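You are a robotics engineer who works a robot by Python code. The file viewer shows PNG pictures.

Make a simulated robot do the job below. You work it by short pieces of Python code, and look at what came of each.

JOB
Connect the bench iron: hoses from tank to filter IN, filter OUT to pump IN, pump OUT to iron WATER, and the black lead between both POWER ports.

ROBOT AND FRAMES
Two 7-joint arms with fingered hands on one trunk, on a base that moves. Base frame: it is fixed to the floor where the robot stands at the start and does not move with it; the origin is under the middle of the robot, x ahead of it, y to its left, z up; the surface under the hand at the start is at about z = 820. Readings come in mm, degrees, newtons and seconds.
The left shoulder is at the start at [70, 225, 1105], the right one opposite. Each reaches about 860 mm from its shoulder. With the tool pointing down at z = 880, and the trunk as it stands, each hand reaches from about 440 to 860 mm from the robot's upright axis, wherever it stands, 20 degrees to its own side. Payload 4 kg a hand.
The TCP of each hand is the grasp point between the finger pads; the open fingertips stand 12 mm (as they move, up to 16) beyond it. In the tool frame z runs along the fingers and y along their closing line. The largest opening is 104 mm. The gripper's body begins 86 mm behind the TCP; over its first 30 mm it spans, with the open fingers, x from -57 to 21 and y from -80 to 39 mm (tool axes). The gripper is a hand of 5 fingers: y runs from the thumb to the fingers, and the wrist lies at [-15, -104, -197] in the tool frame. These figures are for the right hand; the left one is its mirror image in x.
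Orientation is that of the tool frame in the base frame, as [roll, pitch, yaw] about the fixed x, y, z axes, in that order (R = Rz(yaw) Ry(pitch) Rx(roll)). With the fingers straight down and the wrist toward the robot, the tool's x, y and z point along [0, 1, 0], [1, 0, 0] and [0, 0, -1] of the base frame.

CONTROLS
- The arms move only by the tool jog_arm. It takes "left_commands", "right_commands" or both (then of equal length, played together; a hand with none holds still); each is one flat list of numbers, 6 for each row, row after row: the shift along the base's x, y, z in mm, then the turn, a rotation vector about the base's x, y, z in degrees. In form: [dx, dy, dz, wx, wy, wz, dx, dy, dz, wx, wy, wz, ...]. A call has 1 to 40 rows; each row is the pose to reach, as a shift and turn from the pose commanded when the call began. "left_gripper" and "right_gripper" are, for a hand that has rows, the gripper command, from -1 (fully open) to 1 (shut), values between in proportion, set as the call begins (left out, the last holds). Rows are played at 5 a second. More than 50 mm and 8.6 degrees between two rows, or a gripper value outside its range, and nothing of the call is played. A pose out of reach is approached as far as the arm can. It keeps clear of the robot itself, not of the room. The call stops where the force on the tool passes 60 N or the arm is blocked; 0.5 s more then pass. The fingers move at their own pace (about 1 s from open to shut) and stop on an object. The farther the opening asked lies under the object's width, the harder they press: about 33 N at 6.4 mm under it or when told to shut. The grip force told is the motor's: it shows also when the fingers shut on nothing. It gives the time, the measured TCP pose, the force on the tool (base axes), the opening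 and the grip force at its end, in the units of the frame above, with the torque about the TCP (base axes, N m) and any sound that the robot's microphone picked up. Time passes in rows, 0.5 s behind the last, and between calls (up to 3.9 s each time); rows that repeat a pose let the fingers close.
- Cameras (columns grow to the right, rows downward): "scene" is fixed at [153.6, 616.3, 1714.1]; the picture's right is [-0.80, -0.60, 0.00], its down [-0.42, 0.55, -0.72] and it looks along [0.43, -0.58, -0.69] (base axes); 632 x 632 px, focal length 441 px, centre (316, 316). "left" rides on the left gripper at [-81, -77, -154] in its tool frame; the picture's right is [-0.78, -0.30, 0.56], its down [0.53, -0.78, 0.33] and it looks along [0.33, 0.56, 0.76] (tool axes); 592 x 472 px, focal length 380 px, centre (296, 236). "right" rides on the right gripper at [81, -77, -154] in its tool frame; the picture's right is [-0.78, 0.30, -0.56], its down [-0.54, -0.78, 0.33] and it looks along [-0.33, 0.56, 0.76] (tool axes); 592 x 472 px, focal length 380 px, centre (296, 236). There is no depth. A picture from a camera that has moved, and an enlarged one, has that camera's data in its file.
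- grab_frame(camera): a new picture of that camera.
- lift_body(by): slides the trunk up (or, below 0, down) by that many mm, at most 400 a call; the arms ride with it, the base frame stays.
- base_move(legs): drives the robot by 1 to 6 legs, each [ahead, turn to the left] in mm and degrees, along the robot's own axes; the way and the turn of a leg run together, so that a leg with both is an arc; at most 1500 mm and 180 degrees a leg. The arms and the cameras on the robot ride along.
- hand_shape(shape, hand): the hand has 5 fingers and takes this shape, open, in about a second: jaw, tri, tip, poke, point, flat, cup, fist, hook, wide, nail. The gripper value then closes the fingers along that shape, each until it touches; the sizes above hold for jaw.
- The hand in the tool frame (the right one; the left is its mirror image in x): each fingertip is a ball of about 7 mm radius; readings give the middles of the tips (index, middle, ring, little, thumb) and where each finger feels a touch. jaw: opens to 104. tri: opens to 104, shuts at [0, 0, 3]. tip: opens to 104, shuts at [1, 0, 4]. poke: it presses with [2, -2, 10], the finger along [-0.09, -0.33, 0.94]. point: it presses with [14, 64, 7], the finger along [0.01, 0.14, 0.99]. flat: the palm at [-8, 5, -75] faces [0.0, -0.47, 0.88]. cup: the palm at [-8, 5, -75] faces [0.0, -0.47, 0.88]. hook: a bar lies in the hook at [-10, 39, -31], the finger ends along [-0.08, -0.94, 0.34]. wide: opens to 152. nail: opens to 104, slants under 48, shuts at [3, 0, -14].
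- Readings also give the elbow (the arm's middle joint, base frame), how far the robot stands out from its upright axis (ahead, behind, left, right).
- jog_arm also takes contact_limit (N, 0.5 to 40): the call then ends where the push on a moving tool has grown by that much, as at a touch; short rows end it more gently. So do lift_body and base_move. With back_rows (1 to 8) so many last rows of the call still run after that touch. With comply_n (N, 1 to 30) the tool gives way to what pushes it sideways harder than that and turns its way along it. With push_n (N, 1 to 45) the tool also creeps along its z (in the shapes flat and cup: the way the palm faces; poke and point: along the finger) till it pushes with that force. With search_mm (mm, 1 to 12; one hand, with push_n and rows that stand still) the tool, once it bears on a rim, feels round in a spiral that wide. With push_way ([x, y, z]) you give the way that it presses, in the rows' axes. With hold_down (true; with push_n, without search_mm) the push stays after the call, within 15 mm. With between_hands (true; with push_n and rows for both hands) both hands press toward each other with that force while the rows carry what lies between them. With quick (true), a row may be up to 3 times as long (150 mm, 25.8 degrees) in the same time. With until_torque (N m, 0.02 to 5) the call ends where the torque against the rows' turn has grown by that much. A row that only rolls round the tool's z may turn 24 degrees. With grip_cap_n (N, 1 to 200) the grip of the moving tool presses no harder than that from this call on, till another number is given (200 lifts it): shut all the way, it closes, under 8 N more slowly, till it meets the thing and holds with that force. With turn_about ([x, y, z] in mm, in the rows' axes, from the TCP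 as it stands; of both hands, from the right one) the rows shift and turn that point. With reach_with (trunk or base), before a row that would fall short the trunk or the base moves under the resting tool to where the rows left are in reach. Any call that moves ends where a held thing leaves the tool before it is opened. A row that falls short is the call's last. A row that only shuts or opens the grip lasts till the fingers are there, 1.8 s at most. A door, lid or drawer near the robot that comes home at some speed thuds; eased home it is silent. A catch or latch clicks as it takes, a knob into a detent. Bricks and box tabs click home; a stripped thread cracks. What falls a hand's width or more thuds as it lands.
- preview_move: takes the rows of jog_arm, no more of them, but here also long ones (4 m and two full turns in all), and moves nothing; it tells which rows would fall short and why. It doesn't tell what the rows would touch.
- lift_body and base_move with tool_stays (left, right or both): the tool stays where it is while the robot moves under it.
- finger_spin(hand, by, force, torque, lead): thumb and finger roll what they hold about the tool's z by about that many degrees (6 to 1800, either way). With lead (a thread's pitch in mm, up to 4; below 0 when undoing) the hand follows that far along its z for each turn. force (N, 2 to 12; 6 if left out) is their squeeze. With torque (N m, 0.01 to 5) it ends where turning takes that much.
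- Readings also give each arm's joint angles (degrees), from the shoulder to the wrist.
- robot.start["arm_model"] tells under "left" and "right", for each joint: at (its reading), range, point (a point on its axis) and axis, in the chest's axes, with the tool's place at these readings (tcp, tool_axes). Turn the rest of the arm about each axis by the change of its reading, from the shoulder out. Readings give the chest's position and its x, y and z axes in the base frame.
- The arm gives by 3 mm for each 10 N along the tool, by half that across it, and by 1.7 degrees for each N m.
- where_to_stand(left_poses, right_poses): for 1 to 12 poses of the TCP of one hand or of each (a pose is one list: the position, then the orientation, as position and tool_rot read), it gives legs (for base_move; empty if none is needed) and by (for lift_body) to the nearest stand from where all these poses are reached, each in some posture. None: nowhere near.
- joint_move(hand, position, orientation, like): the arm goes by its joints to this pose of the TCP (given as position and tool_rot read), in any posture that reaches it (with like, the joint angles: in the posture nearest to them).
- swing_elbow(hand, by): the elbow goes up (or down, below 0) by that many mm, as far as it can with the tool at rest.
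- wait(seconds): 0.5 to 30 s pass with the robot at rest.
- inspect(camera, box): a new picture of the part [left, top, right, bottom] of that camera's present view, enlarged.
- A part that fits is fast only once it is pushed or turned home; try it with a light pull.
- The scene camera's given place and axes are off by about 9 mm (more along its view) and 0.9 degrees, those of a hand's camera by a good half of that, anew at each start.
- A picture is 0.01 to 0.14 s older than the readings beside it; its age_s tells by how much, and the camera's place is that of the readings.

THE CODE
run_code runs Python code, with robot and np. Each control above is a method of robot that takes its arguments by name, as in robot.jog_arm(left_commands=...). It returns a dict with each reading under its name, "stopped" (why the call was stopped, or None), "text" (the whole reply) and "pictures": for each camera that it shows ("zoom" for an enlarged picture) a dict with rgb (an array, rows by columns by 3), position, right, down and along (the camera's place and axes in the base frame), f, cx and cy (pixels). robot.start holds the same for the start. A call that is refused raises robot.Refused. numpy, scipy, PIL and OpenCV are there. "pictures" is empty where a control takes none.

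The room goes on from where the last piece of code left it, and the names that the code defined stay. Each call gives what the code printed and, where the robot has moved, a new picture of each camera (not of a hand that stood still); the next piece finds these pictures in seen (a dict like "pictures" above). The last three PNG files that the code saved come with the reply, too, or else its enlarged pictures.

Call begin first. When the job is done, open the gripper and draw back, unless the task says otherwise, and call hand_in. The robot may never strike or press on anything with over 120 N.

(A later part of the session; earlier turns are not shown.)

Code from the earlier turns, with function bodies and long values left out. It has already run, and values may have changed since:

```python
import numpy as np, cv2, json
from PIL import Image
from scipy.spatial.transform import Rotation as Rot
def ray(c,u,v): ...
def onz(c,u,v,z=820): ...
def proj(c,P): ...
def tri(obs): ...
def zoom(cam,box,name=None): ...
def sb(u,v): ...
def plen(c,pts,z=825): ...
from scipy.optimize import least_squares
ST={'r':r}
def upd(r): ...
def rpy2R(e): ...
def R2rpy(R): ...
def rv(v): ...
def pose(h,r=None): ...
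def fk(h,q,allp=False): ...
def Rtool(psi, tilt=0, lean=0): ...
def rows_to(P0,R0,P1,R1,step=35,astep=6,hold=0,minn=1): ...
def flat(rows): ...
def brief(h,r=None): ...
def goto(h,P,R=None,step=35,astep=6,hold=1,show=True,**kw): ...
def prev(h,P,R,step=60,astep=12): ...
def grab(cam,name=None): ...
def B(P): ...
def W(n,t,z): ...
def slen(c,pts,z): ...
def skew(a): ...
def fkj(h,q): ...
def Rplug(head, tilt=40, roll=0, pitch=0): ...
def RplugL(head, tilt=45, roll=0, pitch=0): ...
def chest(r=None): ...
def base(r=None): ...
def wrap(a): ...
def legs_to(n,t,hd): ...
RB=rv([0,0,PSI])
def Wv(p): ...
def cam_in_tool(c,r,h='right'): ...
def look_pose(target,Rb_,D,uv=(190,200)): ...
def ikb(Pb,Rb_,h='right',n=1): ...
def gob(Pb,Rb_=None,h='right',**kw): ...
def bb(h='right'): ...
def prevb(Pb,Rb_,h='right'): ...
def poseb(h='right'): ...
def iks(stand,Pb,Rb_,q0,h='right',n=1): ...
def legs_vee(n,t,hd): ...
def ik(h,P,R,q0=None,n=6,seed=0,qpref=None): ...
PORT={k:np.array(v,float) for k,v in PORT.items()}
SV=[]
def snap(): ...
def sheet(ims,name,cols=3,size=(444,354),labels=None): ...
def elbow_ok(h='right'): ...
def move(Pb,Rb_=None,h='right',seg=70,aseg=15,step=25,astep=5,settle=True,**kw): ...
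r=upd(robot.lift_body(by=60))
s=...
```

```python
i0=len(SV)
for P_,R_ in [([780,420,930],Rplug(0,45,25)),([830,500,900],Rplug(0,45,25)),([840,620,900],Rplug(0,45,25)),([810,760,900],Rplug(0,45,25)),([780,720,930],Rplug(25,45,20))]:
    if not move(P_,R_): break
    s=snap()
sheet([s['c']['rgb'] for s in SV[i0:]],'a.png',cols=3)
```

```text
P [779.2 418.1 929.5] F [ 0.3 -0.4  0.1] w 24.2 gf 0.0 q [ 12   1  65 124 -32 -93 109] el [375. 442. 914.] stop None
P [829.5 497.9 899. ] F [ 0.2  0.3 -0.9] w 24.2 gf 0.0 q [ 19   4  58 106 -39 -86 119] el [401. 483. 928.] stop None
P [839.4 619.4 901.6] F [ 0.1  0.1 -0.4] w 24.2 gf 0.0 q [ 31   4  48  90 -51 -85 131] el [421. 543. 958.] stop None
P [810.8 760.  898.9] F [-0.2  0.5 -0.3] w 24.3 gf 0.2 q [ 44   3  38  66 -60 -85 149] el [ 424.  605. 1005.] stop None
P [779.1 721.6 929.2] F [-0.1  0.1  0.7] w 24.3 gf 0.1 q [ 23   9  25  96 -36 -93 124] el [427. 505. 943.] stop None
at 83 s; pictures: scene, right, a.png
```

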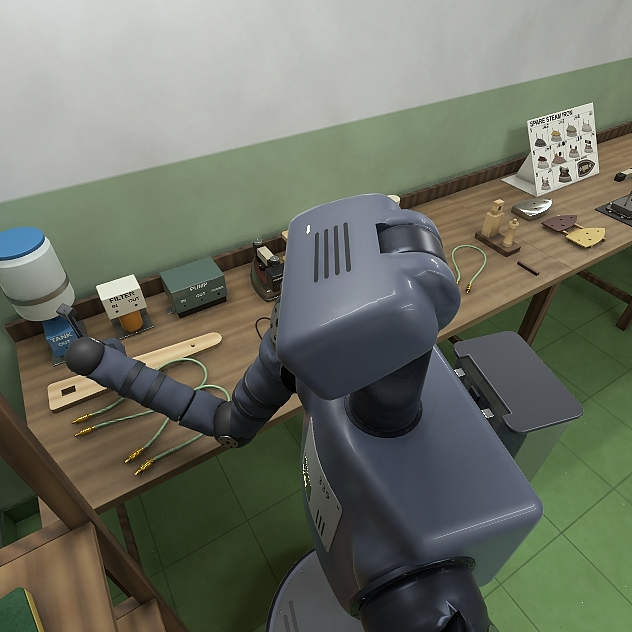

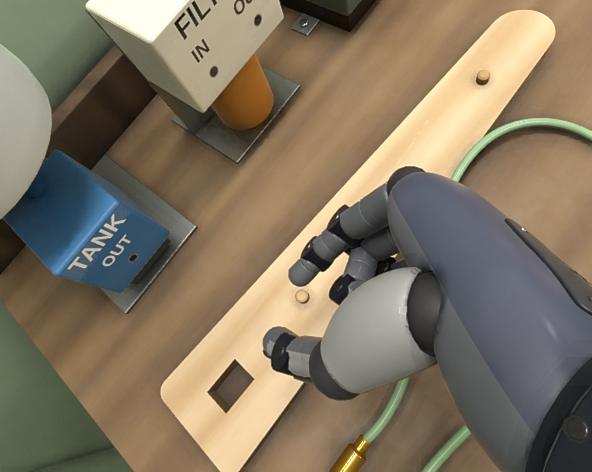

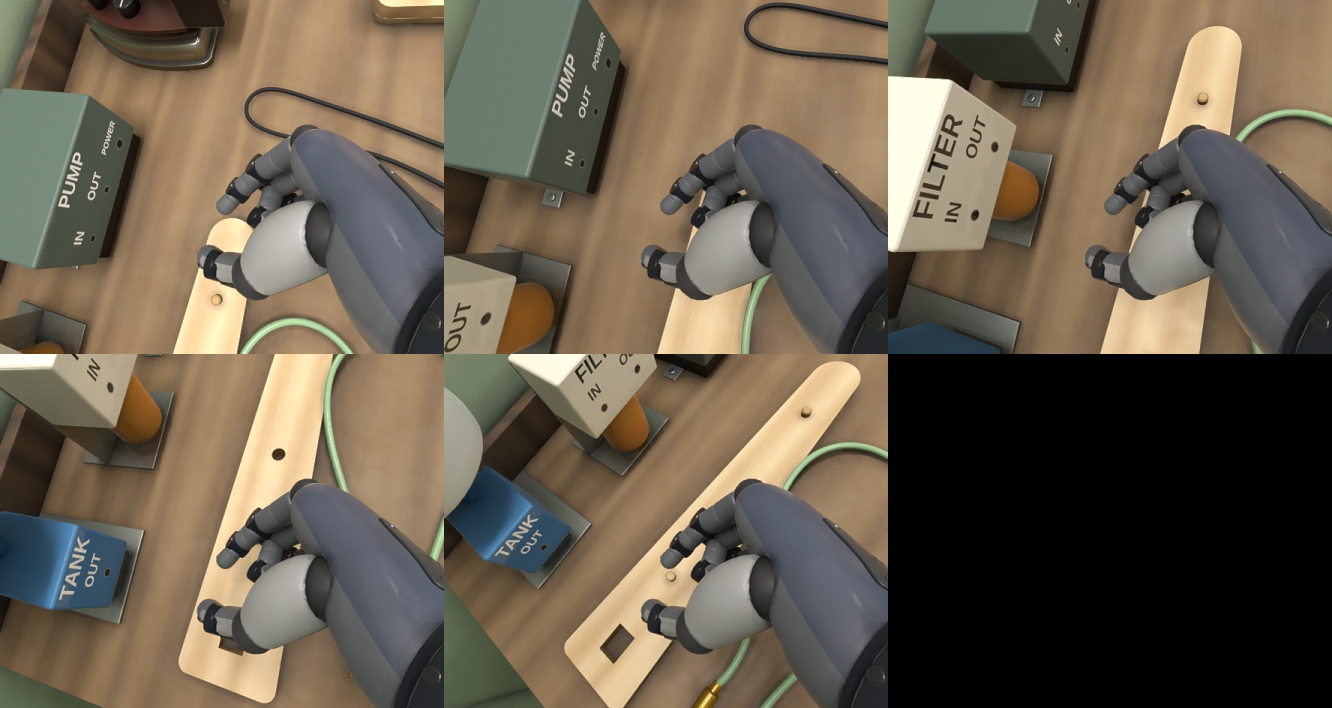

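```python
def find_hole(c,Pb,dia=6.5,rad=25):
    g=cv2.GaussianBlur(cv2.cvtColor(c['rgb'],cv2.COLOR_RGB2GRAY),(0,0),1.2)
    q=Wv(Pb);dist=(q-c['position'])@c['along'];k=c['f']/dist;p0=proj(c,q)
    cand=[]
    for th in range(12,150,3):
        cs,_=cv2.findContours((g<th).astype(np.uint8),cv2.RETR_LIST,cv2.CHAIN_APPROX_NONE)
        for cn in cs:
            if len(cn)<20: continue
            (x,y),(a,b),an=cv2.fitEllipse(cn);A=cv2.contourArea(cn)
            if not(0.75*dia*k<max(a,b)<1.7*dia*k) or min(a,b)<0.25*max(a,b): continue
            if abs(A/(np.pi*a*b/4)-1)>0.03 or A/cv2.contourArea(cv2.convexHull(cn))<0.94: continue
            if np.hypot(x-p0[0],y-p0[1])>rad*k: continue
            cand.append((x+.5,y+.5,max(a,b)/k,th))
    if not cand: return None
    cand=np.array(cand);cnt=[np.sum(np.hypot(*(cand[:,:2]-c_[:2]).T)<4) for c_ in cand]
    b=cand[np.argmax(cnt)];m=cand[np.hypot(*(cand[:,:2]-b[:2]).T)<4]
    return np.median(m,axis=0),len(m)
OBS=[];ims=[];lb=[]
for i,s in enumerate(SV):
    for k,c in s['z'].items():
        d=find_hole(c,PORT[k],8.5 if 'pow' in k else 6.5)
        if d is None: continue
        (x,y,dia,th),m=d;OBS.append((i,k,c,x,y))
        im=cv2.getRectSubPix(c['rgb'],(160,160),(x-.5,y-.5));cv2.drawMarker(im,(80,80),(0,255,0),0,10,1);ims.append(im);lb.append('%d %s %.1f %d'%(i,k,dia,m))
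sheet(ims,'a.png',cols=8,size=(160,160),labels=lb)
for k in PORT:
    o=[(c,x,y) for i,kk,c,x,y in OBS if kk==k]
    if len(o)>1: P,e=tri(o);print(k,B(P),e)
```

```text
tank [922.5 771.3 872.4] [0.4 0.4 0.1]
fin [929.  630.  924.4] [2.  0.1 1.9 1.8]
fout [933.  578.7 921. ] [3.6 0.7 4.4 2.  1.2 2. ]
pin [934.8 454.6 858.2] [1.3 0.9 0.5]
pout [934.7 402.3 858.3] [1.3 0.9 0.5]
ppow [935.3 349.8 858.1] [1.1 1.1]
at 83 s; pictures: a.png
```

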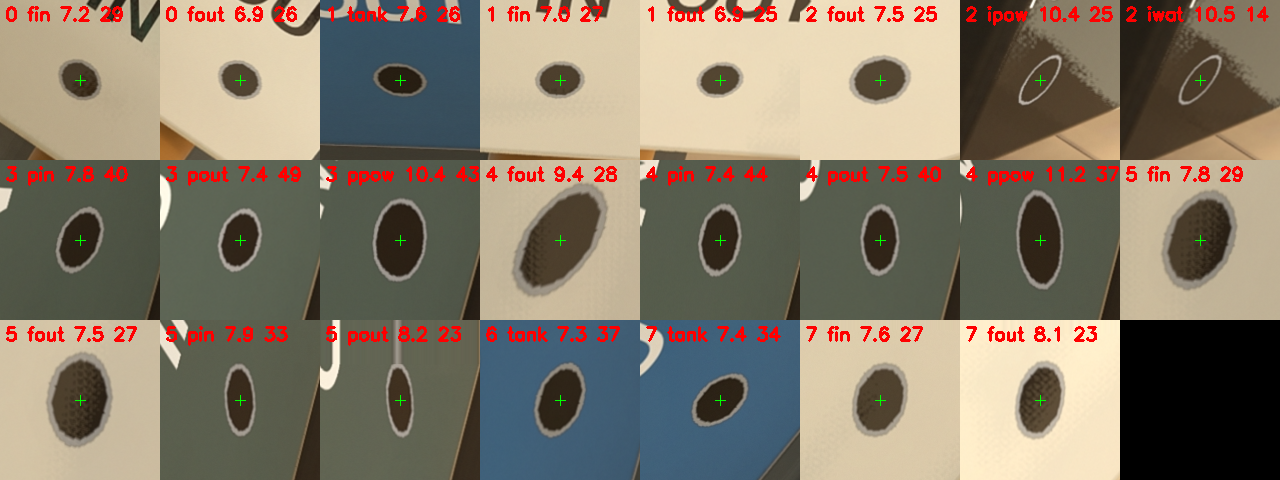

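```python
for k in PORT:
    o=[(c,x,y) for i,kk,c,x,y in OBS if kk==k]
    if len(o)>1: PORT[k]=B(tri(o)[0])
def redetect():
    global OBS
    OBS=[]
    for i,s in enumerate(SV):
        for k,c in s['z'].items():
            if k[0]=='i' and i<8: continue
            d=find_hole(c,PORT[k],10 if 'pow' in k else 7.2,rad=10)
            if d is not None: OBS.append((i,k,c,d[0][0],d[0][1]))
redetect()
CAL=np.zeros(6)
def fixcam(c,cal=None):
    cal=CAL if cal is None else cal
    M=np.array([c['right'],c['down'],c['along']]).T;M2=M@rv(cal[3:])
    d=dict(c);d['position']=np.array(c['position'])+M@cal[:3];d['right'],d['down'],d['along']=M2.T;return d
def bundle(show=True):
    global CAL
    ks=[k for k in PORT if sum(o[1]==k for o in OBS)>1]
    def res(x):
        out=[]
        for i,k,c,u,v in OBS:
            if k not in ks: continue
            cc=fixcam(c,x[:6]);P=Wv(x[6+3*ks.index(k):9+3*ks.index(k)]);dist=(P-cc['position'])@cc['along']
            out+=list((proj(cc,P)-[u,v])*dist/c['f'])
        return np.r_[np.array(out)/0.4,x[:3]/3.5,x[3:6]/0.4]
    s=least_squares(res,np.r_[CAL,np.concatenate([PORT[k] for k in ks])],loss='soft_l1')
    CAL=s.x[:6];cov=np.sqrt(np.diag(np.linalg.inv(s.jac.T@s.jac)))
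    print('cal',CAL.round(2).tolist(),cov[:6].round(2).tolist())
    for j,k in enumerate(ks): PORT[k]=s.x[6+3*j:9+3*j];print(k,PORT[k],cov[6+3*j:9+3*j])
    rr=(s.fun[:-6]*0.4).reshape(-1,2);print('rms',np.sqrt((rr**2).mean()).round(2))
    if show:
        for o,e in zip([o for o in OBS if o[1] in ks],rr): print(o[0],o[1],e,end='; ')
bundle()
```

```text
cal [4.92, -5.29, -18.23, -0.6, 0.1, -0.51] [1.24, 1.21, 1.7, 0.17, 0.19, 0.1]
tank [921.8 772.9 874.7] [1.5 0.7 2.2]
fin [922.8 628.1 935.1] [1.3 0.5 1.7]
fout [922.7 578.2 935.2] [1.3 0.5 1.6]
pin [924.6 455.3 874.1] [1.2 0.6 1.5]
pout [925.5 402.9 873.4] [1.2 0.6 1.6]
ppow [924.3 350.9 874.7] [1.3 0.8 1.8]
rms 0.51
0 tank [0.1 0. ]; 0 fin [0.1 0.1]; 0 fout [-0.   0.3]; 1 tank [ 0.9 -0.3]; 1 fin [ 0.8 -0.4]; 1 fout [ 0.8 -0.2]; 2 fin [-0.3  0.1]; 2 fout [-0.5  0.2]; 2 pin [-1.2  0.1]; 2 pout [-1.3  0.2]; 2 ppow [-0.5 -0.1]; 3 pin [0.7 0. ]; 3 pout [0.7 0. ]; 3 ppow [1.2 0.2]; 4 fout [-0.8 -0.1]; 4 pin [-0.9 -0.1]; 4 pout [-0.9 -0.2]; 4 ppow [-0.1 -0.8]; 5 fin [ 0.1 -0.1]; 5 fout [ 0.2 -0.1]; 5 pin [ 0.3 -0.2]; 5 pout [ 0.2 -0.3]; 6 tank [0.1 0.2]; 6 fin [ 0.3 -0. ]; 7 tank [-0.1  1.1]; 7 fin [-0.4  0.6]; 7 fout [0.  0.3];
at 83 s; pictures: none, as the robot has not moved
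```

```python
def pj(c,P,cal):
    M=np.array([c['right'],c['down'],c['along']]).T;q=(M@rv(cal[3:6])).T@(P-np.array(c['position'])-M@cal[:3])
    x=q[:2]/q[2];x=x*(1+cal[6]+cal[7]*(x@x));return np.array([c['cx'],c['cy']])+c['f']*x,q[2]
def bundle2(sf,sk,sz=6):
    ks=[k for k in PORT if sum(o[1]==k for o in OBS)>1]
    def res(x):
        out=[]
        for i,k,c,u,v in OBS:
            if k not in ks: continue
            p,dist=pj(c,Wv(x[8+3*ks.index(k):11+3*ks.index(k)]),x[:8]);out+=list((p-[u,v])*dist/c['f'])
        return np.r_[np.array(out)/0.4,x[:3]/[3.5,3.5,sz],x[3:6]/0.4,x[6]/sf,x[7]/sk]
    s=least_squares(res,np.r_[np.zeros(8),np.concatenate([PORT[k] for k in ks])],x_scale=np.r_[np.ones(6),.01,.01,np.ones(3*len(ks))])
    cov=np.sqrt(np.diag(np.linalg.inv(s.jac.T@s.jac)))
    print('cal',s.x[:8].round(3).tolist(),cov[:8].round(3).tolist())
    print({k:s.x[8+3*j:11+3*j].round(1).tolist() for j,k in enumerate(ks)})
    rr=(s.fun[:-8]*0.4).reshape(-1,2);print('rms',np.sqrt((rr**2).mean()).round(2))
    return s.x
bundle2(1e-5,1e-5);bundle2(0.05,1e-5);bundle2(1e-5,0.1);x=bundle2(0.05,0.1)
for s in SV: print(cam_in_tool(s['c'],{'right_position':s['pose'][0],'right_tool_rot':R2rpy(s['pose'][1])})[0],s['c']['age_s'])
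z=SV[5]['z']['fin'];print({k:v for k,v in z.items() if k!='rgb'},{k:v for k,v in SV[5]['c'].items() if k!='rgb'})
```

```text
cal [4.532, -4.678, -17.637, -0.508, 0.1, -0.506, 0.0, -0.0] [0.85, 0.919, 1.186, 0.126, 0.14, 0.073, 0.0, 0.0]
{'tank': [922.2, 773.2, 874.4], 'fin': [923.2, 628.3, 934.6], 'fout': [923.3, 578.4, 934.6], 'pin': [924.8, 455.3, 874.0], 'pout': [925.6, 403.0, 873.3], 'ppow': [924.7, 351.3, 874.7]}
rms 0.5
cal [4.855, -4.791, -19.369, -0.501, 0.063, -0.515, 0.006, -0.0] [0.889, 0.922, 1.857, 0.126, 0.142, 0.073, 0.005, 0.0]
{'tank': [922.3, 773.0, 874.4], 'fin': [923.0, 628.2, 934.9], 'fout': [923.0, 578.4, 935.0], 'pin': [924.6, 455.2, 874.1], 'pout': [925.5, 402.9, 873.4], 'ppow': [924.8, 351.1, 874.6]}
rms 0.49
cal [4.416, -4.677, -17.162, -0.499, 0.121, -0.503, 0.0, -0.006] [0.861, 0.919, 1.305, 0.127, 0.142, 0.073, 0.0, 0.007]
{'tank': [921.9, 773.0, 874.7], 'fin': [923.2, 628.3, 934.8], 'fout': [923.2, 578.5, 934.7], 'pin': [924.8, 455.3, 873.9], 'pout': [925.5, 402.9, 873.4], 'ppow': [924.7, 351.3, 874.7]}
rms 0.5
cal [4.738, -4.792, -18.903, -0.492, 0.083, -0.511, 0.006, -0.006] [0.898, 0.922, 1.933, 0.126, 0.145, 0.073, 0.005, 0.007]
{'tank': [922.0, 772.8, 874.8], 'fin': [922.9, 628.2, 935.1], 'fout': [922.9, 578.5, 935.2], 'pin': [924.6, 455.1, 874.1], 'pout': [925.4, 402.8, 873.5], 'ppow': [924.8, 351.1, 874.5]}
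rms 0.49
[  82.   -76.4 -154.3] 0.032
[  81.8  -76.7 -153.3] 0.036
[  80.9  -75.7 -157. ] 0.037
[  83.9  -78.2 -155. ] 0.041
[  81.5  -77.9 -153.6] 0.026
[  82.   -76.8 -152.8] 0.027
[  83.4  -77.3 -153.2] 0.029
[  81.4  -76.4 -154.8] 0.048
{'position': array([ 962. ,  285.1, 1084.6]), 'right': array([-1. ,  0.2, -0.3]), 'down': array([ 0.2,  0.9, -0.2]), 'along': array([ 0.2, -0.3, -0.9]), 'f': 2293.6, 'cx': 1196.1, 'cy': -180.8, 'age_s': 0.027} {'position': array([ 962. ,  285.1, 1084.6]), 'right': array([-1. ,  0.2, -0.3]), 'down': array([ 0.2,  0.9, -0.2]), 'along': array([ 0.2, -0.3, -0.9]), 'f': 379.7, 'cx': 296.0, 'cy': 236.0, 'age_s': 0.027}
at 83 s; pictures: none, as the robot has not moved
```

```python
r=upd(robot.wait(seconds=1))
g=robot.grab_frame(camera='right');print(g.keys());c=g['pictures']['right']
print(cam_in_tool(c,r)[0],r['right_fingertips'])
def overlay_tips(c,r,cal):
    im=c['rgb'].copy();P,R=pose('right',r)
    for cc,col in [(c,(255,0,0)),(fixcam(c,cal),(0,255,0))]:
        for i in (0,4):
            q=P+R@np.array(r['right_fingertips'][i]);p=proj(cc,q);d=(q-cc['position'])@cc['along']
            cv2.circle(im,tuple(np.round(p).astype(int)),int(7*cc['f']/d),col,1)
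    return im
z=zoom('right',[220,240,380,368+10]);im1=overlay_tips(z,r,CAL)
r=upd(robot.jog_arm(right_commands=[0]*6*6,right_gripper=-1));r=upd(robot.wait(seconds=1))
z=zoom('right',[150,190,480,453]);im2=overlay_tips(z,r,CAL)
sheet([im1,im2],'a.png',cols=2,size=(592,472))
r=upd(robot.jog_arm(right_commands=[0]*6*6,right_gripper=0.35));bb()
```

```text
dict_keys(['stopped', 'text', 'taken', 'pictures'])
[  81.4  -76.1 -154.9] [[0.4, 19.6, 3.8], [-9.1, -4.1, -47.4], [-24.6, -7.1, -55.3], [-35.7, -7.7, -60.8], [-0.5, -20.9, 1.9]]
P [779.5 721.3 929.2] F [0.  0.  0.1] w 32.7 gf 0.0 q [ 23   9  25  96 -36 -93 124] el [427. 505. 943.] stop None
at 95 s; pictures: scene, right, a.png
```

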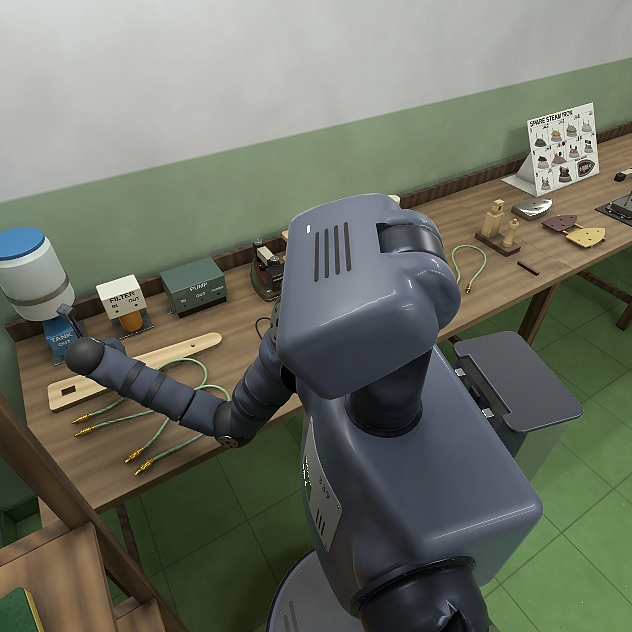

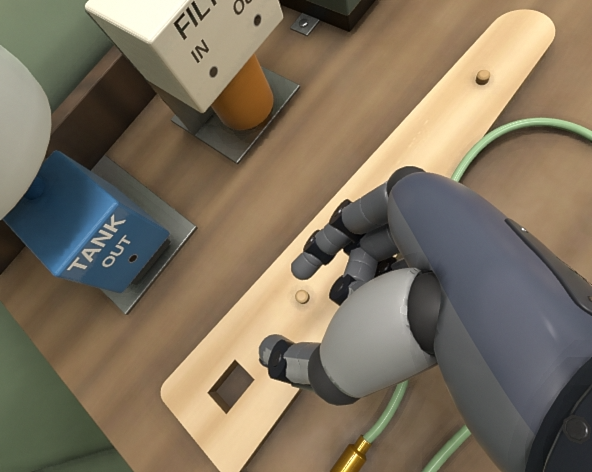

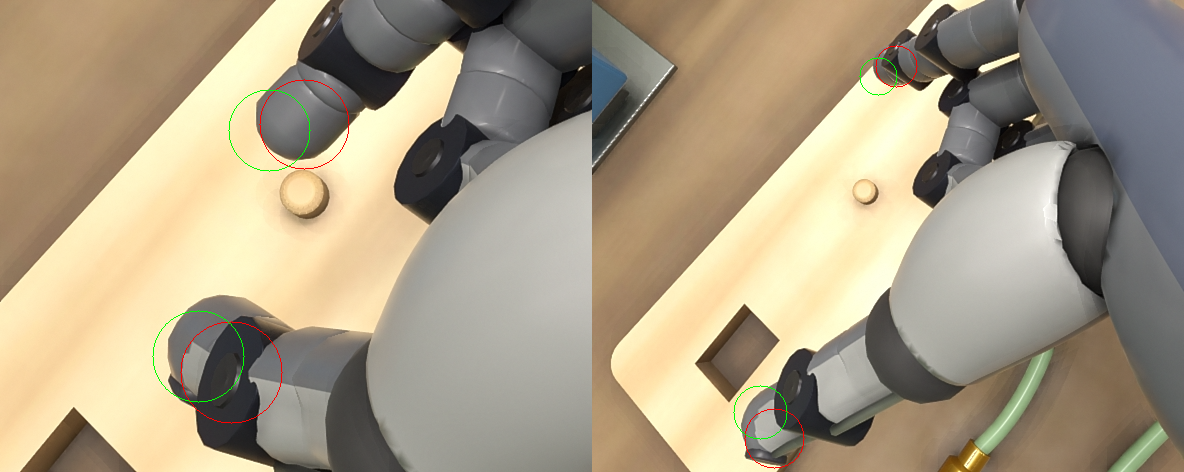

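```python
def still(t=0.5): return upd(robot.wait(seconds=t))
def look(center=None,half=60,name=None):
    still();c=grab('right')
    if center is None: return fixcam(c)
    u,v=proj(fixcam(c),Wv(center));u=np.clip(u,half,592-half);hv=half*472/592;v=np.clip(v,hv,472-hv)
    return fixcam(zoom('right',[u-half,v-hv,u+half,v+hv],name))
move([720,740,930],Rplug(60,35,0))
za=look([700,785,828],100,'a.png')
move([700,740,890],Rplug(90,35,0))
zb2=look([700,785,828],100,'b.png')
```

```text
P [719.6 738.8 930.3] F [-0.5 -0.  -0. ] w 32.7 gf 0.1 q [ 12  17  13 108 -25 -92  96] el [456. 436. 931.] stop None
P [698.8 740.1 890.2] F [-0.4  0.8 -0.2] w 32.7 gf 0.0 q [ -3  25  18 111   3 -70  80] el [476. 348. 939.] stop None
at 102 s; pictures: scene, right, a.png, b.png
```

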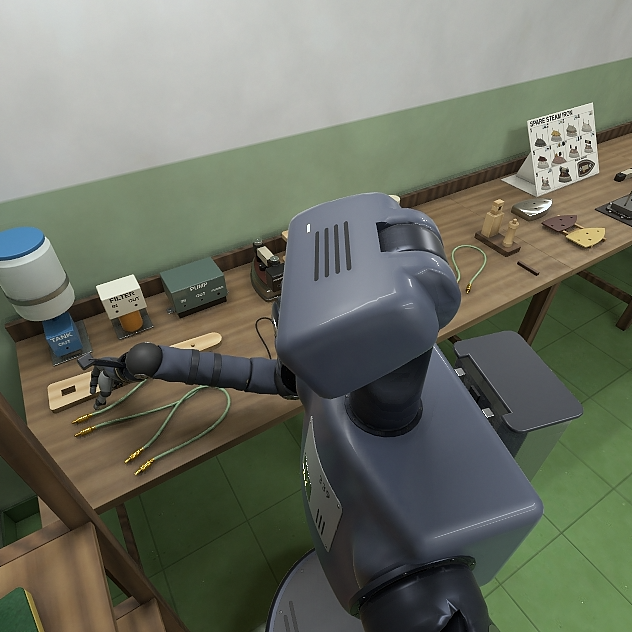

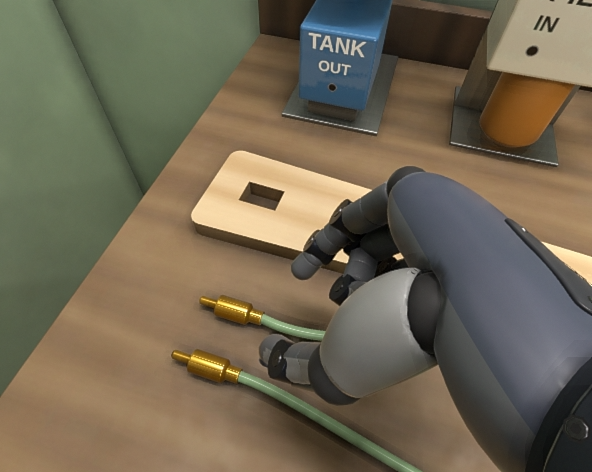

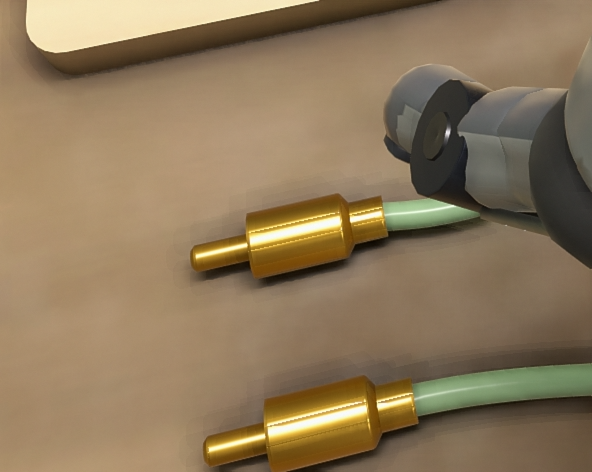

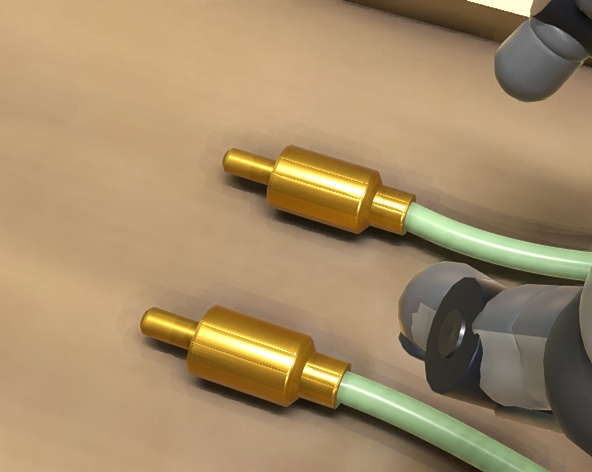

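```python
def trib(*o):
    P,e=tri(list(o));return B(P),e
a1t=trib((za,194,259),(zb2,226,161));a1b=trib((za,385,216),(zb2,410,214))
a2t=trib((za,206,451),(zb2,143,321));a2b=trib((za,415,401),(zb2,343,386))
for a in (a1t,a1b,a2t,a2b): print(a)
for t_,b_ in [(a1t,a1b),(a2t,a2b)]:
    d=t_[0]-b_[0];print(np.linalg.norm(d),np.degrees(np.arctan2(d[1],d[0])))
P=(a1t[0]+a1b[0])/2;k=za['f']/((Wv(P)-za['position'])@za['along']);print('px/mm',k,'body dia',67/k,'pin',28/k,'tail',42/k,'hose',29/k)
for uv in [(194,259),(250,246),(348,224),(355,222),(385,216)]: print(B(onz(za,*uv,P[2])))
print('tank px',proj(fixcam(seen['right']),Wv(PORT['tank'])),proj(fixcam(seen['right']),Wv(PORT['fin'])))
```

```text
(array([709.3, 806.9, 834.5]), array([0.7, 0.7]))
(array([709.4, 760.5, 835.5]), array([1.2, 1.2]))
(array([668.9, 807.1, 834.9]), array([0.6, 0.6]))
(array([669. , 760.6, 834.5]), array([1.2, 1.2]))
46.397901893054396 90.11545381662464
46.49727440818937 90.12344867425854
px/mm 4.145162088403216 body dia 16.163421012520523 pin 6.754862512695144 tail 10.132293769042716 hose 6.996107602434257
[708.5 807.1 835. ]
[708.6 793.9 835. ]
[708.6 770.3 835. ]
[708.7 768.5 835. ]
[708.5 761.2 835. ]
tank px [327.5  89.3] [528.3  53. ]
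at 102 s; pictures: none, as the robot has not moved
```

```python
def snap():
    still();r=robot.grab_frame(camera='right');c=r['pictures']['right']
    rec=dict(c=c,pose=pose('right'),z={},q=ST['r']['right_joint angles'])
    cc=fixcam(c)
    for k,p in PORT.items():
        q=Wv(p)
        if (q-cc['position'])@cc['along']<50: continue
        u,v=proj(cc,q)
        if 8<u<584 and 8<v<464:
            u=np.clip(u,50,542);v=np.clip(v,40,432)
            rec['z'][k]=zoom('right',[u-49,v-39,u+49,v+39])
    SV.append(rec);return rec
def redetect(i0=0):
    global OBS
    OBS=[o for o in OBS if o[0]<i0]
    for i,s in enumerate(SV):
        if i<i0: continue
        for k,c in s['z'].items():
            if k[0]=='i' and i<12: continue
            d=find_hole(fixcam(c),PORT[k],10 if 'pow' in k else 7.2,rad=10)
            if d is not None: OBS.append((i,k,c,d[0][0],d[0][1]))
snap()
move([760,740,920],Rplug(90,35,0));snap()
move([760,680,960],Rplug(90,5,0));snap()
move([800,700,900],Rplug(70,45,0));snap()
redetect();bundle()
```

```text
P [761.2 741.3 918.3] F [0.  0.3 0.4] w 32.7 gf 0.0 q [  2  32  22 103  11 -69  74] el [517. 362. 961.] stop None
P [759.8 679.  958.7] F [-0.1 -0.2  0. ] w 32.7 gf 0.0 q [  11   46   11  105   12 -102   66] el [ 580.  381. 1017.] stop None
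P [802.2 697.8 899.9] F [ 0.4 -0.2 -0.2] w 32.7 gf 0.0 q [ -2  25  26 102  -5 -63  94] el [480. 352. 938.] stop None
cal [-0.77, 0.23, -8.5, 0.02, 0.18, -0.41] [0.85, 0.72, 0.72, 0.12, 0.14, 0.07]
tank [928.1 775.4 867.8] [1.1 0.5 1.2]
fin [930.6 630.5 926.3] [1.  0.4 0.9]
fout [930.8 580.6 926.1] [0.8 0.4 0.8]
pin [932.1 456.6 866.4] [0.8 0.5 1. ]
pout [932.5 404.4 866.5] [0.8 0.5 1. ]
ppow [930.6 352.8 869. ] [1.1 0.8 1.3]
rms 0.75
0 tank [ 1.4 -0.2]; 0 fin [1.3 0. ]; 0 fout [0.9 0.1]; 1 tank [ 0.4 -1.5]; 1 fin [ 0.5 -1.5]; 1 fout [ 0.2 -1.2]; 2 fin [-1.8  0.5]; 2 fout [-2.   0.9]; 2 pin [-1.7  0.6]; 2 pout [-1.8  0.6]; 2 ppow [-0.7 -0. ]; 3 pin [0.2 0.1]; 3 pout [0.3 0.1]; 3 ppow [0.6 0.2]; 4 fout [-0.9 -0.1]; 4 pin [-0.9 -0.8]; 4 pout [-0.9 -0.8]; 4 ppow [-0.1 -1.6]; 5 fin [ 0.  -0.2]; 5 fout [0.4 0. ]; 5 pin [ 0.2 -0.4]; 5 pout [ 0.2 -0.3]; 6 tank [-0.  1.]; 6 fin [0.5 0.9]; 7 tank [ 0. -0.]; 7 fin [ 0.  -0.5]; 7 fout [0.2 0.1]; 8 tank [ 0.1 -1. ]; 8 fin [-0.1 -0.9]; 9 tank [-0.6  0.6]; 9 fin [-0.6  0. ]; 10 tank [-0.2  0.6]; 10 fin [-0.2  0.3]; 11 tank [0.1 0.4]; 11 fin [0.2 0.1]; 11 fout [-0.1  0.3];
at 112 s; pictures: scene, right, 155_zoom.png, 156_zoom.png, 157_zoom.png
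```

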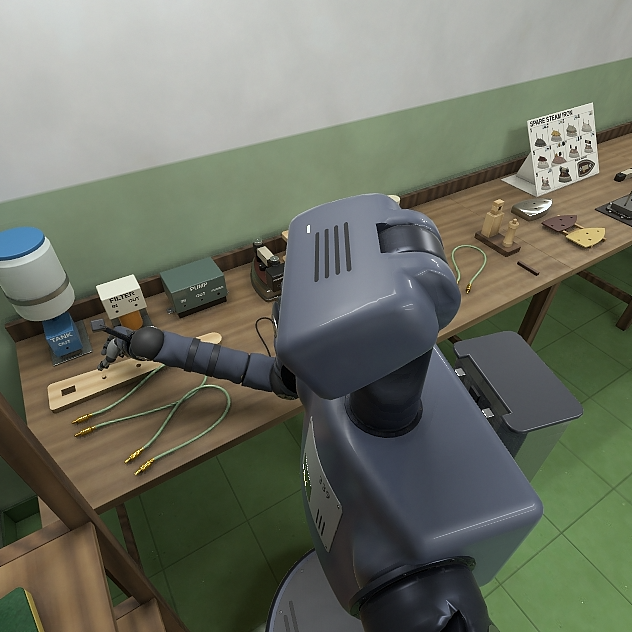

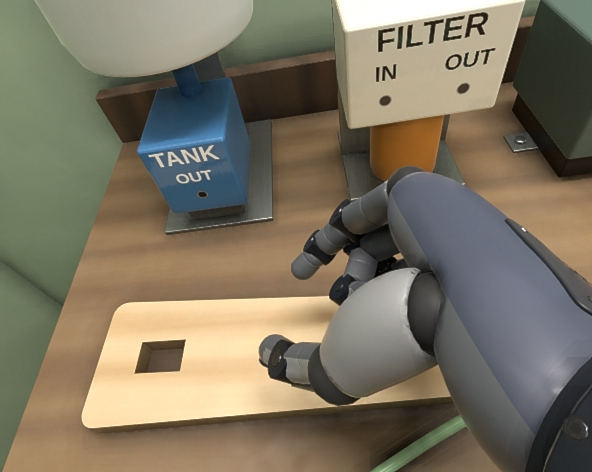

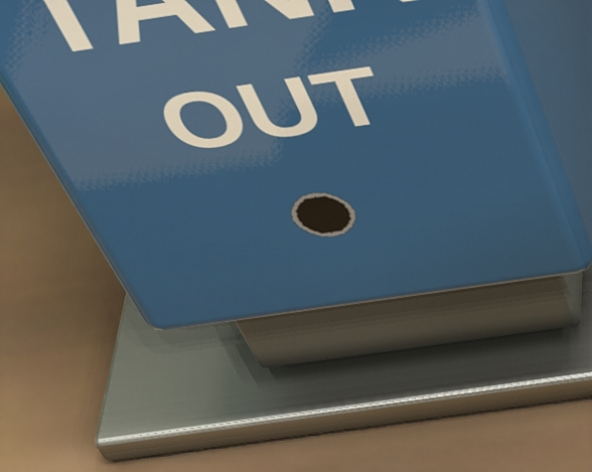

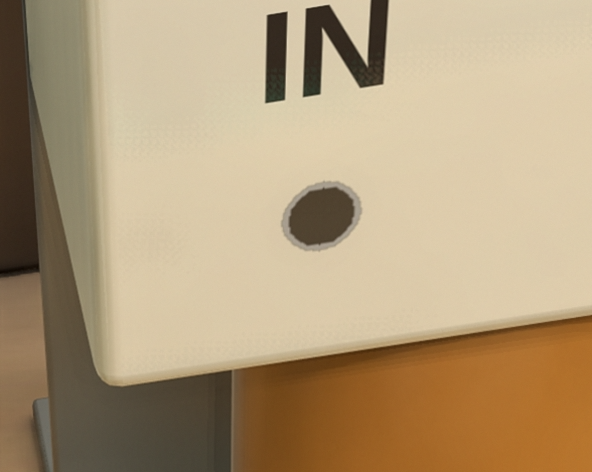

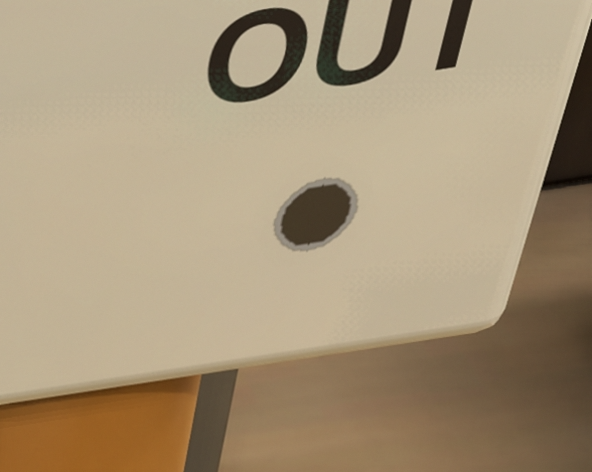

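```python
G=np.array([0,0,3.])
def tips(h='right'):
    P,R=poseb(h);return np.array([P+R@np.array(f) for f in ST['r'][h+'_fingertips']])
move([600,810,870],Rplug(90,42,0),right_gripper=0.55)
r=gob([600,810,815],step=4,contact_limit=2.5)
print(r['text']);print(tips())
zoom('scene',[60,370,170,480],'a.png');
```

```text
P [597.8 809.6 870.5] F [-0.5  0.   0.5] w 24.0 gf 0.0 q [  0  14   4 111 -15 -66  92] el [421. 377. 915.] stop None
P [601.1 809.4 832.8] F [0.9 0.  0.9] w 24.2 gf 0.0 q [ -2  13   4 105 -17 -59  94] el [412. 372. 913.] stop stopped in row 12 (right hand): the force on the tool changed by as much as was asked; the commanded pose now lies on the row's line, as far along as the tool got
clock: 118.8
left_position: [29.7, 598.2, 503.6]
left_tool_rot: [-152.2, -9.7, 136.2]
left_contact_force: [-0.6, -0.7, 0.6]
left_ft_torque: [0.0, 0.01, 0.02]
left_gripper_width: 103.8
left_finger_force: 0.1
left_shape: jaw
left_fingertips: [[-6.1, 57.7, 3.8], [11.4, 59.0, 4.3], [27.8, 60.0, -0.5], [42.6, 56.8, -19.1], [-0.5, -58.3, 1.9]]
left_joint angles: [-34.8, 12.5, -0.4, 79.8, 0.5, -35.2, 0.2]
left_elbow: [-66.6, 409.3, 958.8]
right_position: [856.7, 531.4, 832.8]
right_tool_rot: [180.0, -42.2, 68.5]
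right_contact_force: [0.8, -0.3, 0.9]
right_ft_torque: [0.02, -0.02, 0.02]
right_gripper_width: 24.2
right_finger_force: 0.0
right_shape: tip
right_fingertips: [[-0.4, 18.7, 4.0], [-9.1, -4.1, -47.4], [-23.7, -7.3, -55.2], [-36.3, -8.1, -60.8], [0.1, -20.8, 3.0]]
right_touch: [[-5.5, 20.0, 11.1], -, -, -, [-5.1, -21.0, 11.2]]
right_joint angles: [-1.7, 12.9, 3.8, 104.9, -17.3, -58.8, 94.4]
right_elbow: [519.6, 194.0, 913.2]
right joints allow a turn about the tool's z of: [220.0, -340.0]
trunk travel left (down, up): [-730.0, 210.0]
robot x, y, heading: [227.0, 306.3, 53.4]
stands out: [571.0, 270.0, 376.0, 429.0]
chest position: [228.8, 309.2, 1234.9]
chest axes: [[0.598, 0.8015, 0.0001], [-0.8015, 0.598, -0.0001], [-0.0001, 0.0, 1.0]]
stopped in row 12 (right hand): the force on the tool changed by as much as was asked; the commanded pose now lies on the row's line, as far along as the tool got
[[619.8 811.8 829.6]
 [597.  770.8 861.8]
 [593.8 754.7 857.8]
 [593.1 741.6 853.5]
 [580.3 811.4 830.6]]
at 119 s; pictures: scene, right, a.png
```

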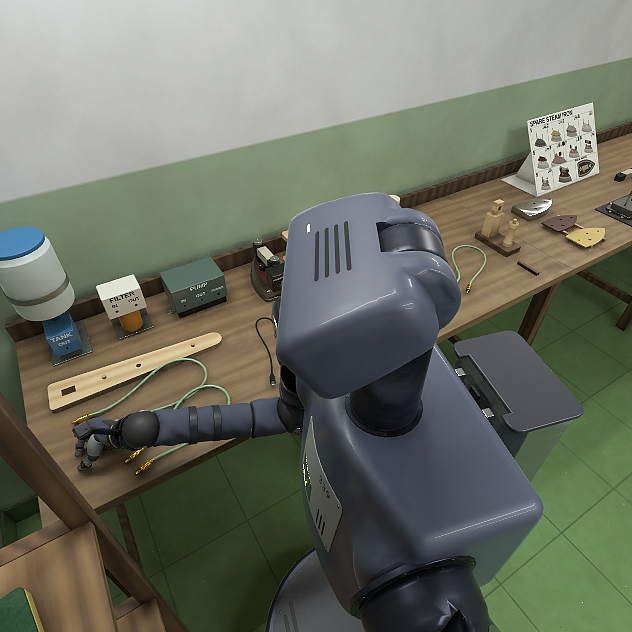

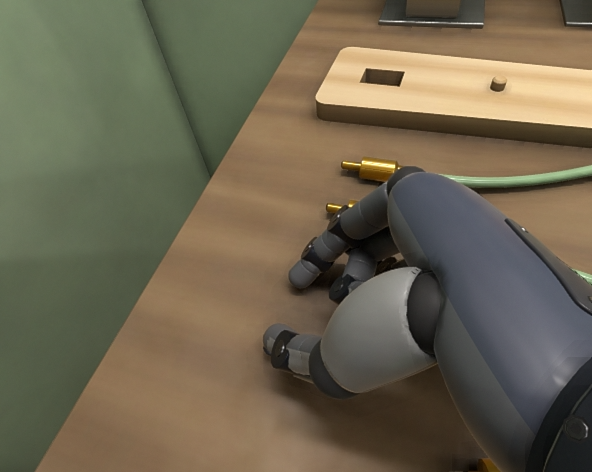

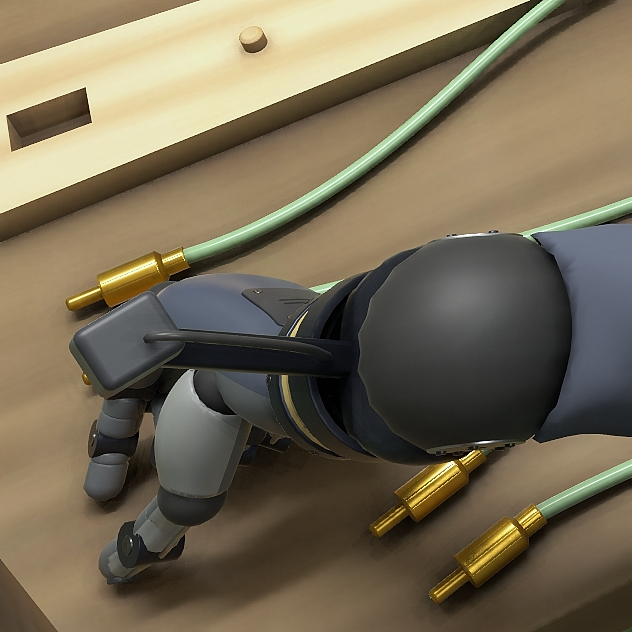

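```python
ZT=821
move([600,810,875],seg=100)
move([708,765,870],Rplug(90,42,0))
za=look([709,785,829],70,'a.png')
```

```text
P [598.  809.1 874.3] F [-0.2  0.1  0.4] w 22.2 gf 0.0 q [  0  14   4 111 -15 -66  91] el [417. 380. 914.] stop None
P [706.9 766.  868. ] F [0.4 0.  0.2] w 21.9 gf 0.0 q [ -3  26  15 104   2 -58  86] el [479. 344. 943.] stop None
at 123 s; pictures: scene, right, a.png
```

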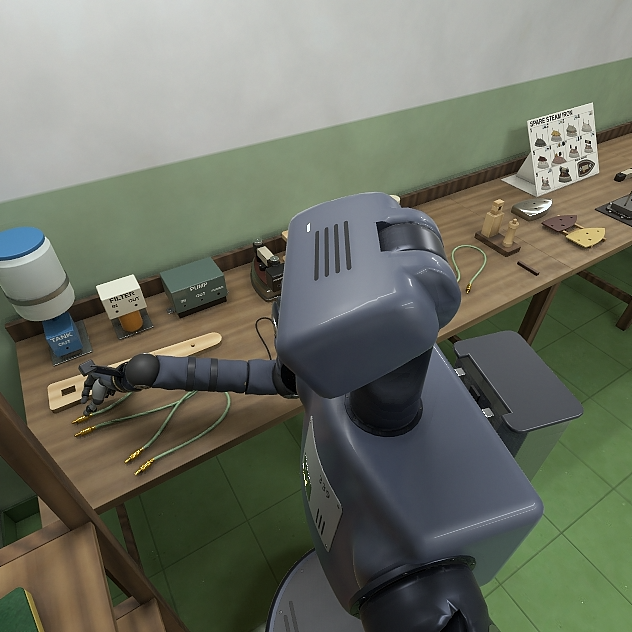

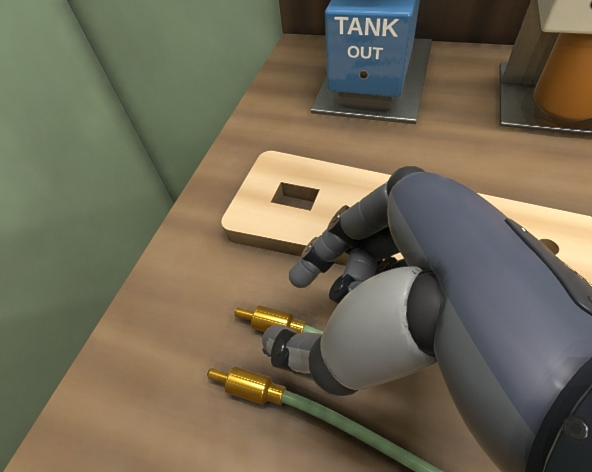

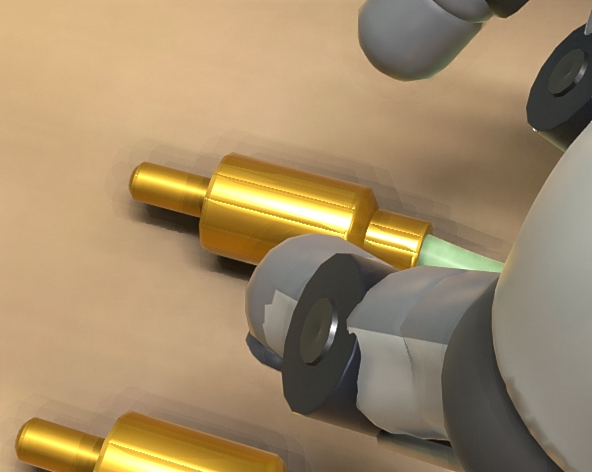

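```python
PROF_H=[(0,2.4),(1,3.35),(14,3.35),(14,7),(15,8),(37.5,8),(39.5,5.5),(39.5,5.1),(47.3,5.1)]
def projN(c,P):
    q=np.array(P)-np.array(c['position']);w=q@c['along'];return np.c_[c['cx']+c['f']*(q@c['right'])/w,c['cy']+c['f']*(q@c['down'])/w]
def plug_mask(c,tipW,axW,prof=None,ss=1):
    prof=prof or PROF_H
    h,w=c['rgb'].shape[:2];m=np.zeros((h,w),np.uint8);a=np.cross(axW,[0,0,1.]);a/=np.linalg.norm(a);b=np.cross(axW,a)
    th=np.linspace(0,2*np.pi,48,endpoint=False);cir=np.outer(np.cos(th),a)+np.outer(np.sin(th),b)
    for (s0,r0),(s1,r1) in zip(prof[:-1],prof[1:]):
        pts=projN(c,np.vstack([tipW-axW*s0+cir*r0,tipW-axW*s1+cir*r1]))-0.5
        cv2.fillConvexPoly(m,cv2.convexHull(np.round(pts*16).astype(np.int32)),255,cv2.LINE_AA,4)
    return m
def overlay(c,items,name=None,prof=None):
    im=c['rgb'].copy()
    for tipb,axb in items:
        m=plug_mask(c,Wv(tipb),Wv(axb),prof);cs,_=cv2.findContours((m>127).astype(np.uint8),cv2.RETR_LIST,cv2.CHAIN_APPROX_NONE)
        cv2.drawContours(im,cs,-1,(0,0,255),1)
    if name: Image.fromarray(im).save(name)
    return im
def flatplug(c,uvt,uvb,z=829):
    a=B(onz(c,*uvt,z));b=B(onz(c,*uvb,z));d=a-b;L=np.linalg.norm(d);d/=L
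    hd=np.degrees(np.arctan2(d[1],d[0]));print('tip',a,'len',round(L,1),'head',round(hd,1));return a,d,hd
tp,ax,hd=flatplug(za,(133,182),(425,246))
overlay(za,[(tp,ax)],'a.png');
```

```text
tip [710.8 812.1 829. ] len 45.9 head 92.3
at 123 s; pictures: a.png
```

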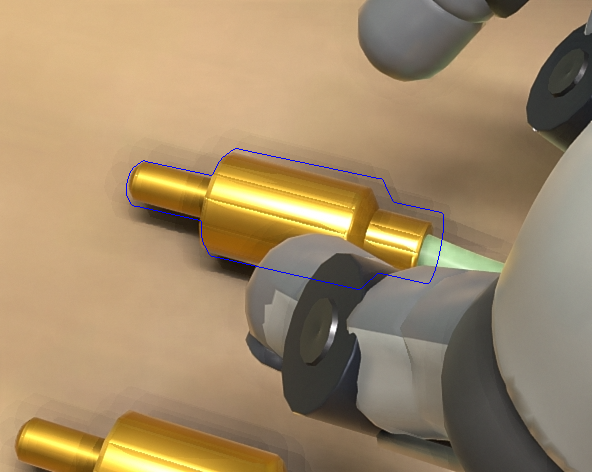

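```python
from scipy import ndimage as ndi
def brass(c):
    hsv=cv2.cvtColor(cv2.GaussianBlur(c['rgb'],(0,0),0.8),cv2.COLOR_RGB2HSV);H,S,V=[hsv[...,i].astype(int) for i in range(3)]
    m=((S>165)&(H>=13)&(H<=32)&(V>45)).astype(np.uint8)
    m=cv2.morphologyEx(m,cv2.MORPH_CLOSE,np.ones((7,7),np.uint8));m=ndi.binary_fill_holes(m)
    occ=((S<60)|((H>35)&(H<130)))&~m
    return m,cv2.dilate(occ.astype(np.uint8),np.ones((7,7),np.uint8))>0
def sil_pts(c,tipW,axW,prof,step=1.5):
    # silhouette sample points (3D) with outward normals
    cam=np.array(c['position']);P=[];Nn=[]
    for (s0,r0),(s1,r1) in zip(prof[:-1],prof[1:]):
        if s1-s0<3: continue
        for s in np.linspace(s0+1,s1-1,max(3,int(round((s1-s0)/step)))):
            r_=r0+(r1-r0)*(s-s0)/(s1-s0);q=tipW-axW*s;n=np.cross(axW,q-cam);n/=np.linalg.norm(n)
            P+=[q+n*r_,q-n*r_]
    return np.array(P)
def mkprof(x): return [(0,x[0]-0.9),(0.9,x[0]),(x[3],x[0]),(x[3],x[1]-0.8),(x[3]+0.8,x[1]),(x[4],x[1]),(x[4]+2,x[2]+.4),(x[4]+2,x[2]),(x[5],x[2])]
def axb(hd,pt): return np.array([np.cos(np.radians(hd))*np.cos(np.radians(pt)),np.sin(np.radians(hd))*np.cos(np.radians(pt)),np.sin(np.radians(pt))])
def maskres(c,m,occ,tipb,ax_,prof,roi):
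    mm=cv2.GaussianBlur(plug_mask(c,Wv(tipb),Wv(ax_),prof).astype(np.float32)/255,(0,0),2.5)
    return ((mm-m)*roi)[::2,::2][roi[::2,::2]>0]
def fitmask(c,f,x0,dx,prof=None,seg=brass,grow=25,prior=None):
    m,occ=seg(c);mb=cv2.GaussianBlur(m.astype(np.float32),(0,0),2.5)
    x=np.array(x0,float);dx=np.array(dx,float)
    for outer in range(3):
        t_,a_,p_=f(x);roi=(cv2.dilate(plug_mask(c,Wv(t_),Wv(a_),p_),np.ones((grow,grow),np.uint8))>0)&~occ
        roi=roi.astype(np.float32)
        for it in range(5):
            g=lambda x_:maskres(c,mb,occ,*f(x_),roi)
            r0=g(x);J=np.array([(g(x+np.eye(len(x))[i]*dx[i])-g(x-np.eye(len(x))[i]*dx[i]))/2 for i in range(len(x))]).T
            x=x-dx*np.clip(np.linalg.solve(J.T@J+0.02*np.eye(len(x)),J.T@r0),-6,6)
    return x,float(np.sum(r0**2))
z2=look([669,787,829],55)
t2=B(onz(z2,*proj(z2,onz(fixcam(seen['right']),209,373,829)),829));print(t2)
x,e=fitmask(z2,lambda x:(np.array([x[0],x[1],829]),axb(x[2],0),mkprof(x[3:])),[t2[0],t2[1],90,3.3,8,5,14,37,46],[.2,.2,.5,.1,.1,.1,.2,.2,.2]);print(x.round(2).tolist(),e)
PROF_H=mkprof(x[3:])
im2=overlay(z2,[(np.array([x[0],x[1],829]),axb(x[2],0))])
def fitflat(c,tp,hd,z=829,prof=None,seg=brass):
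    x,e=fitmask(c,lambda x:(np.array([x[0],x[1],z]),axb(x[2],0),prof or PROF_H),[tp[0],tp[1],hd],[.2,.2,.5],seg=seg)
    print('fit tip',x[:2],'head',round(x[2],1),'err',round(e));return np.array([x[0],x[1],z]),x[2]
tp,hd=fitflat(za,tp,hd)
im1=overlay(za,[(tp,axb(hd,0))]);m,occ=brass(za)
sheet([im2,im1,np.dstack([m*255,occ*120,m*0]).astype(np.uint8)],'a.png',cols=3,size=(592,472))
```

```text
[671.  811.9 829. ]
[671.17, 811.69, 89.91, 2.83, 7.14, 4.48, 13.41, 35.47, 45.0] 23.30769157409668
fit tip [711.1 811.7] head 90.0 err 39
at 123 s; pictures: scene, a.png
```

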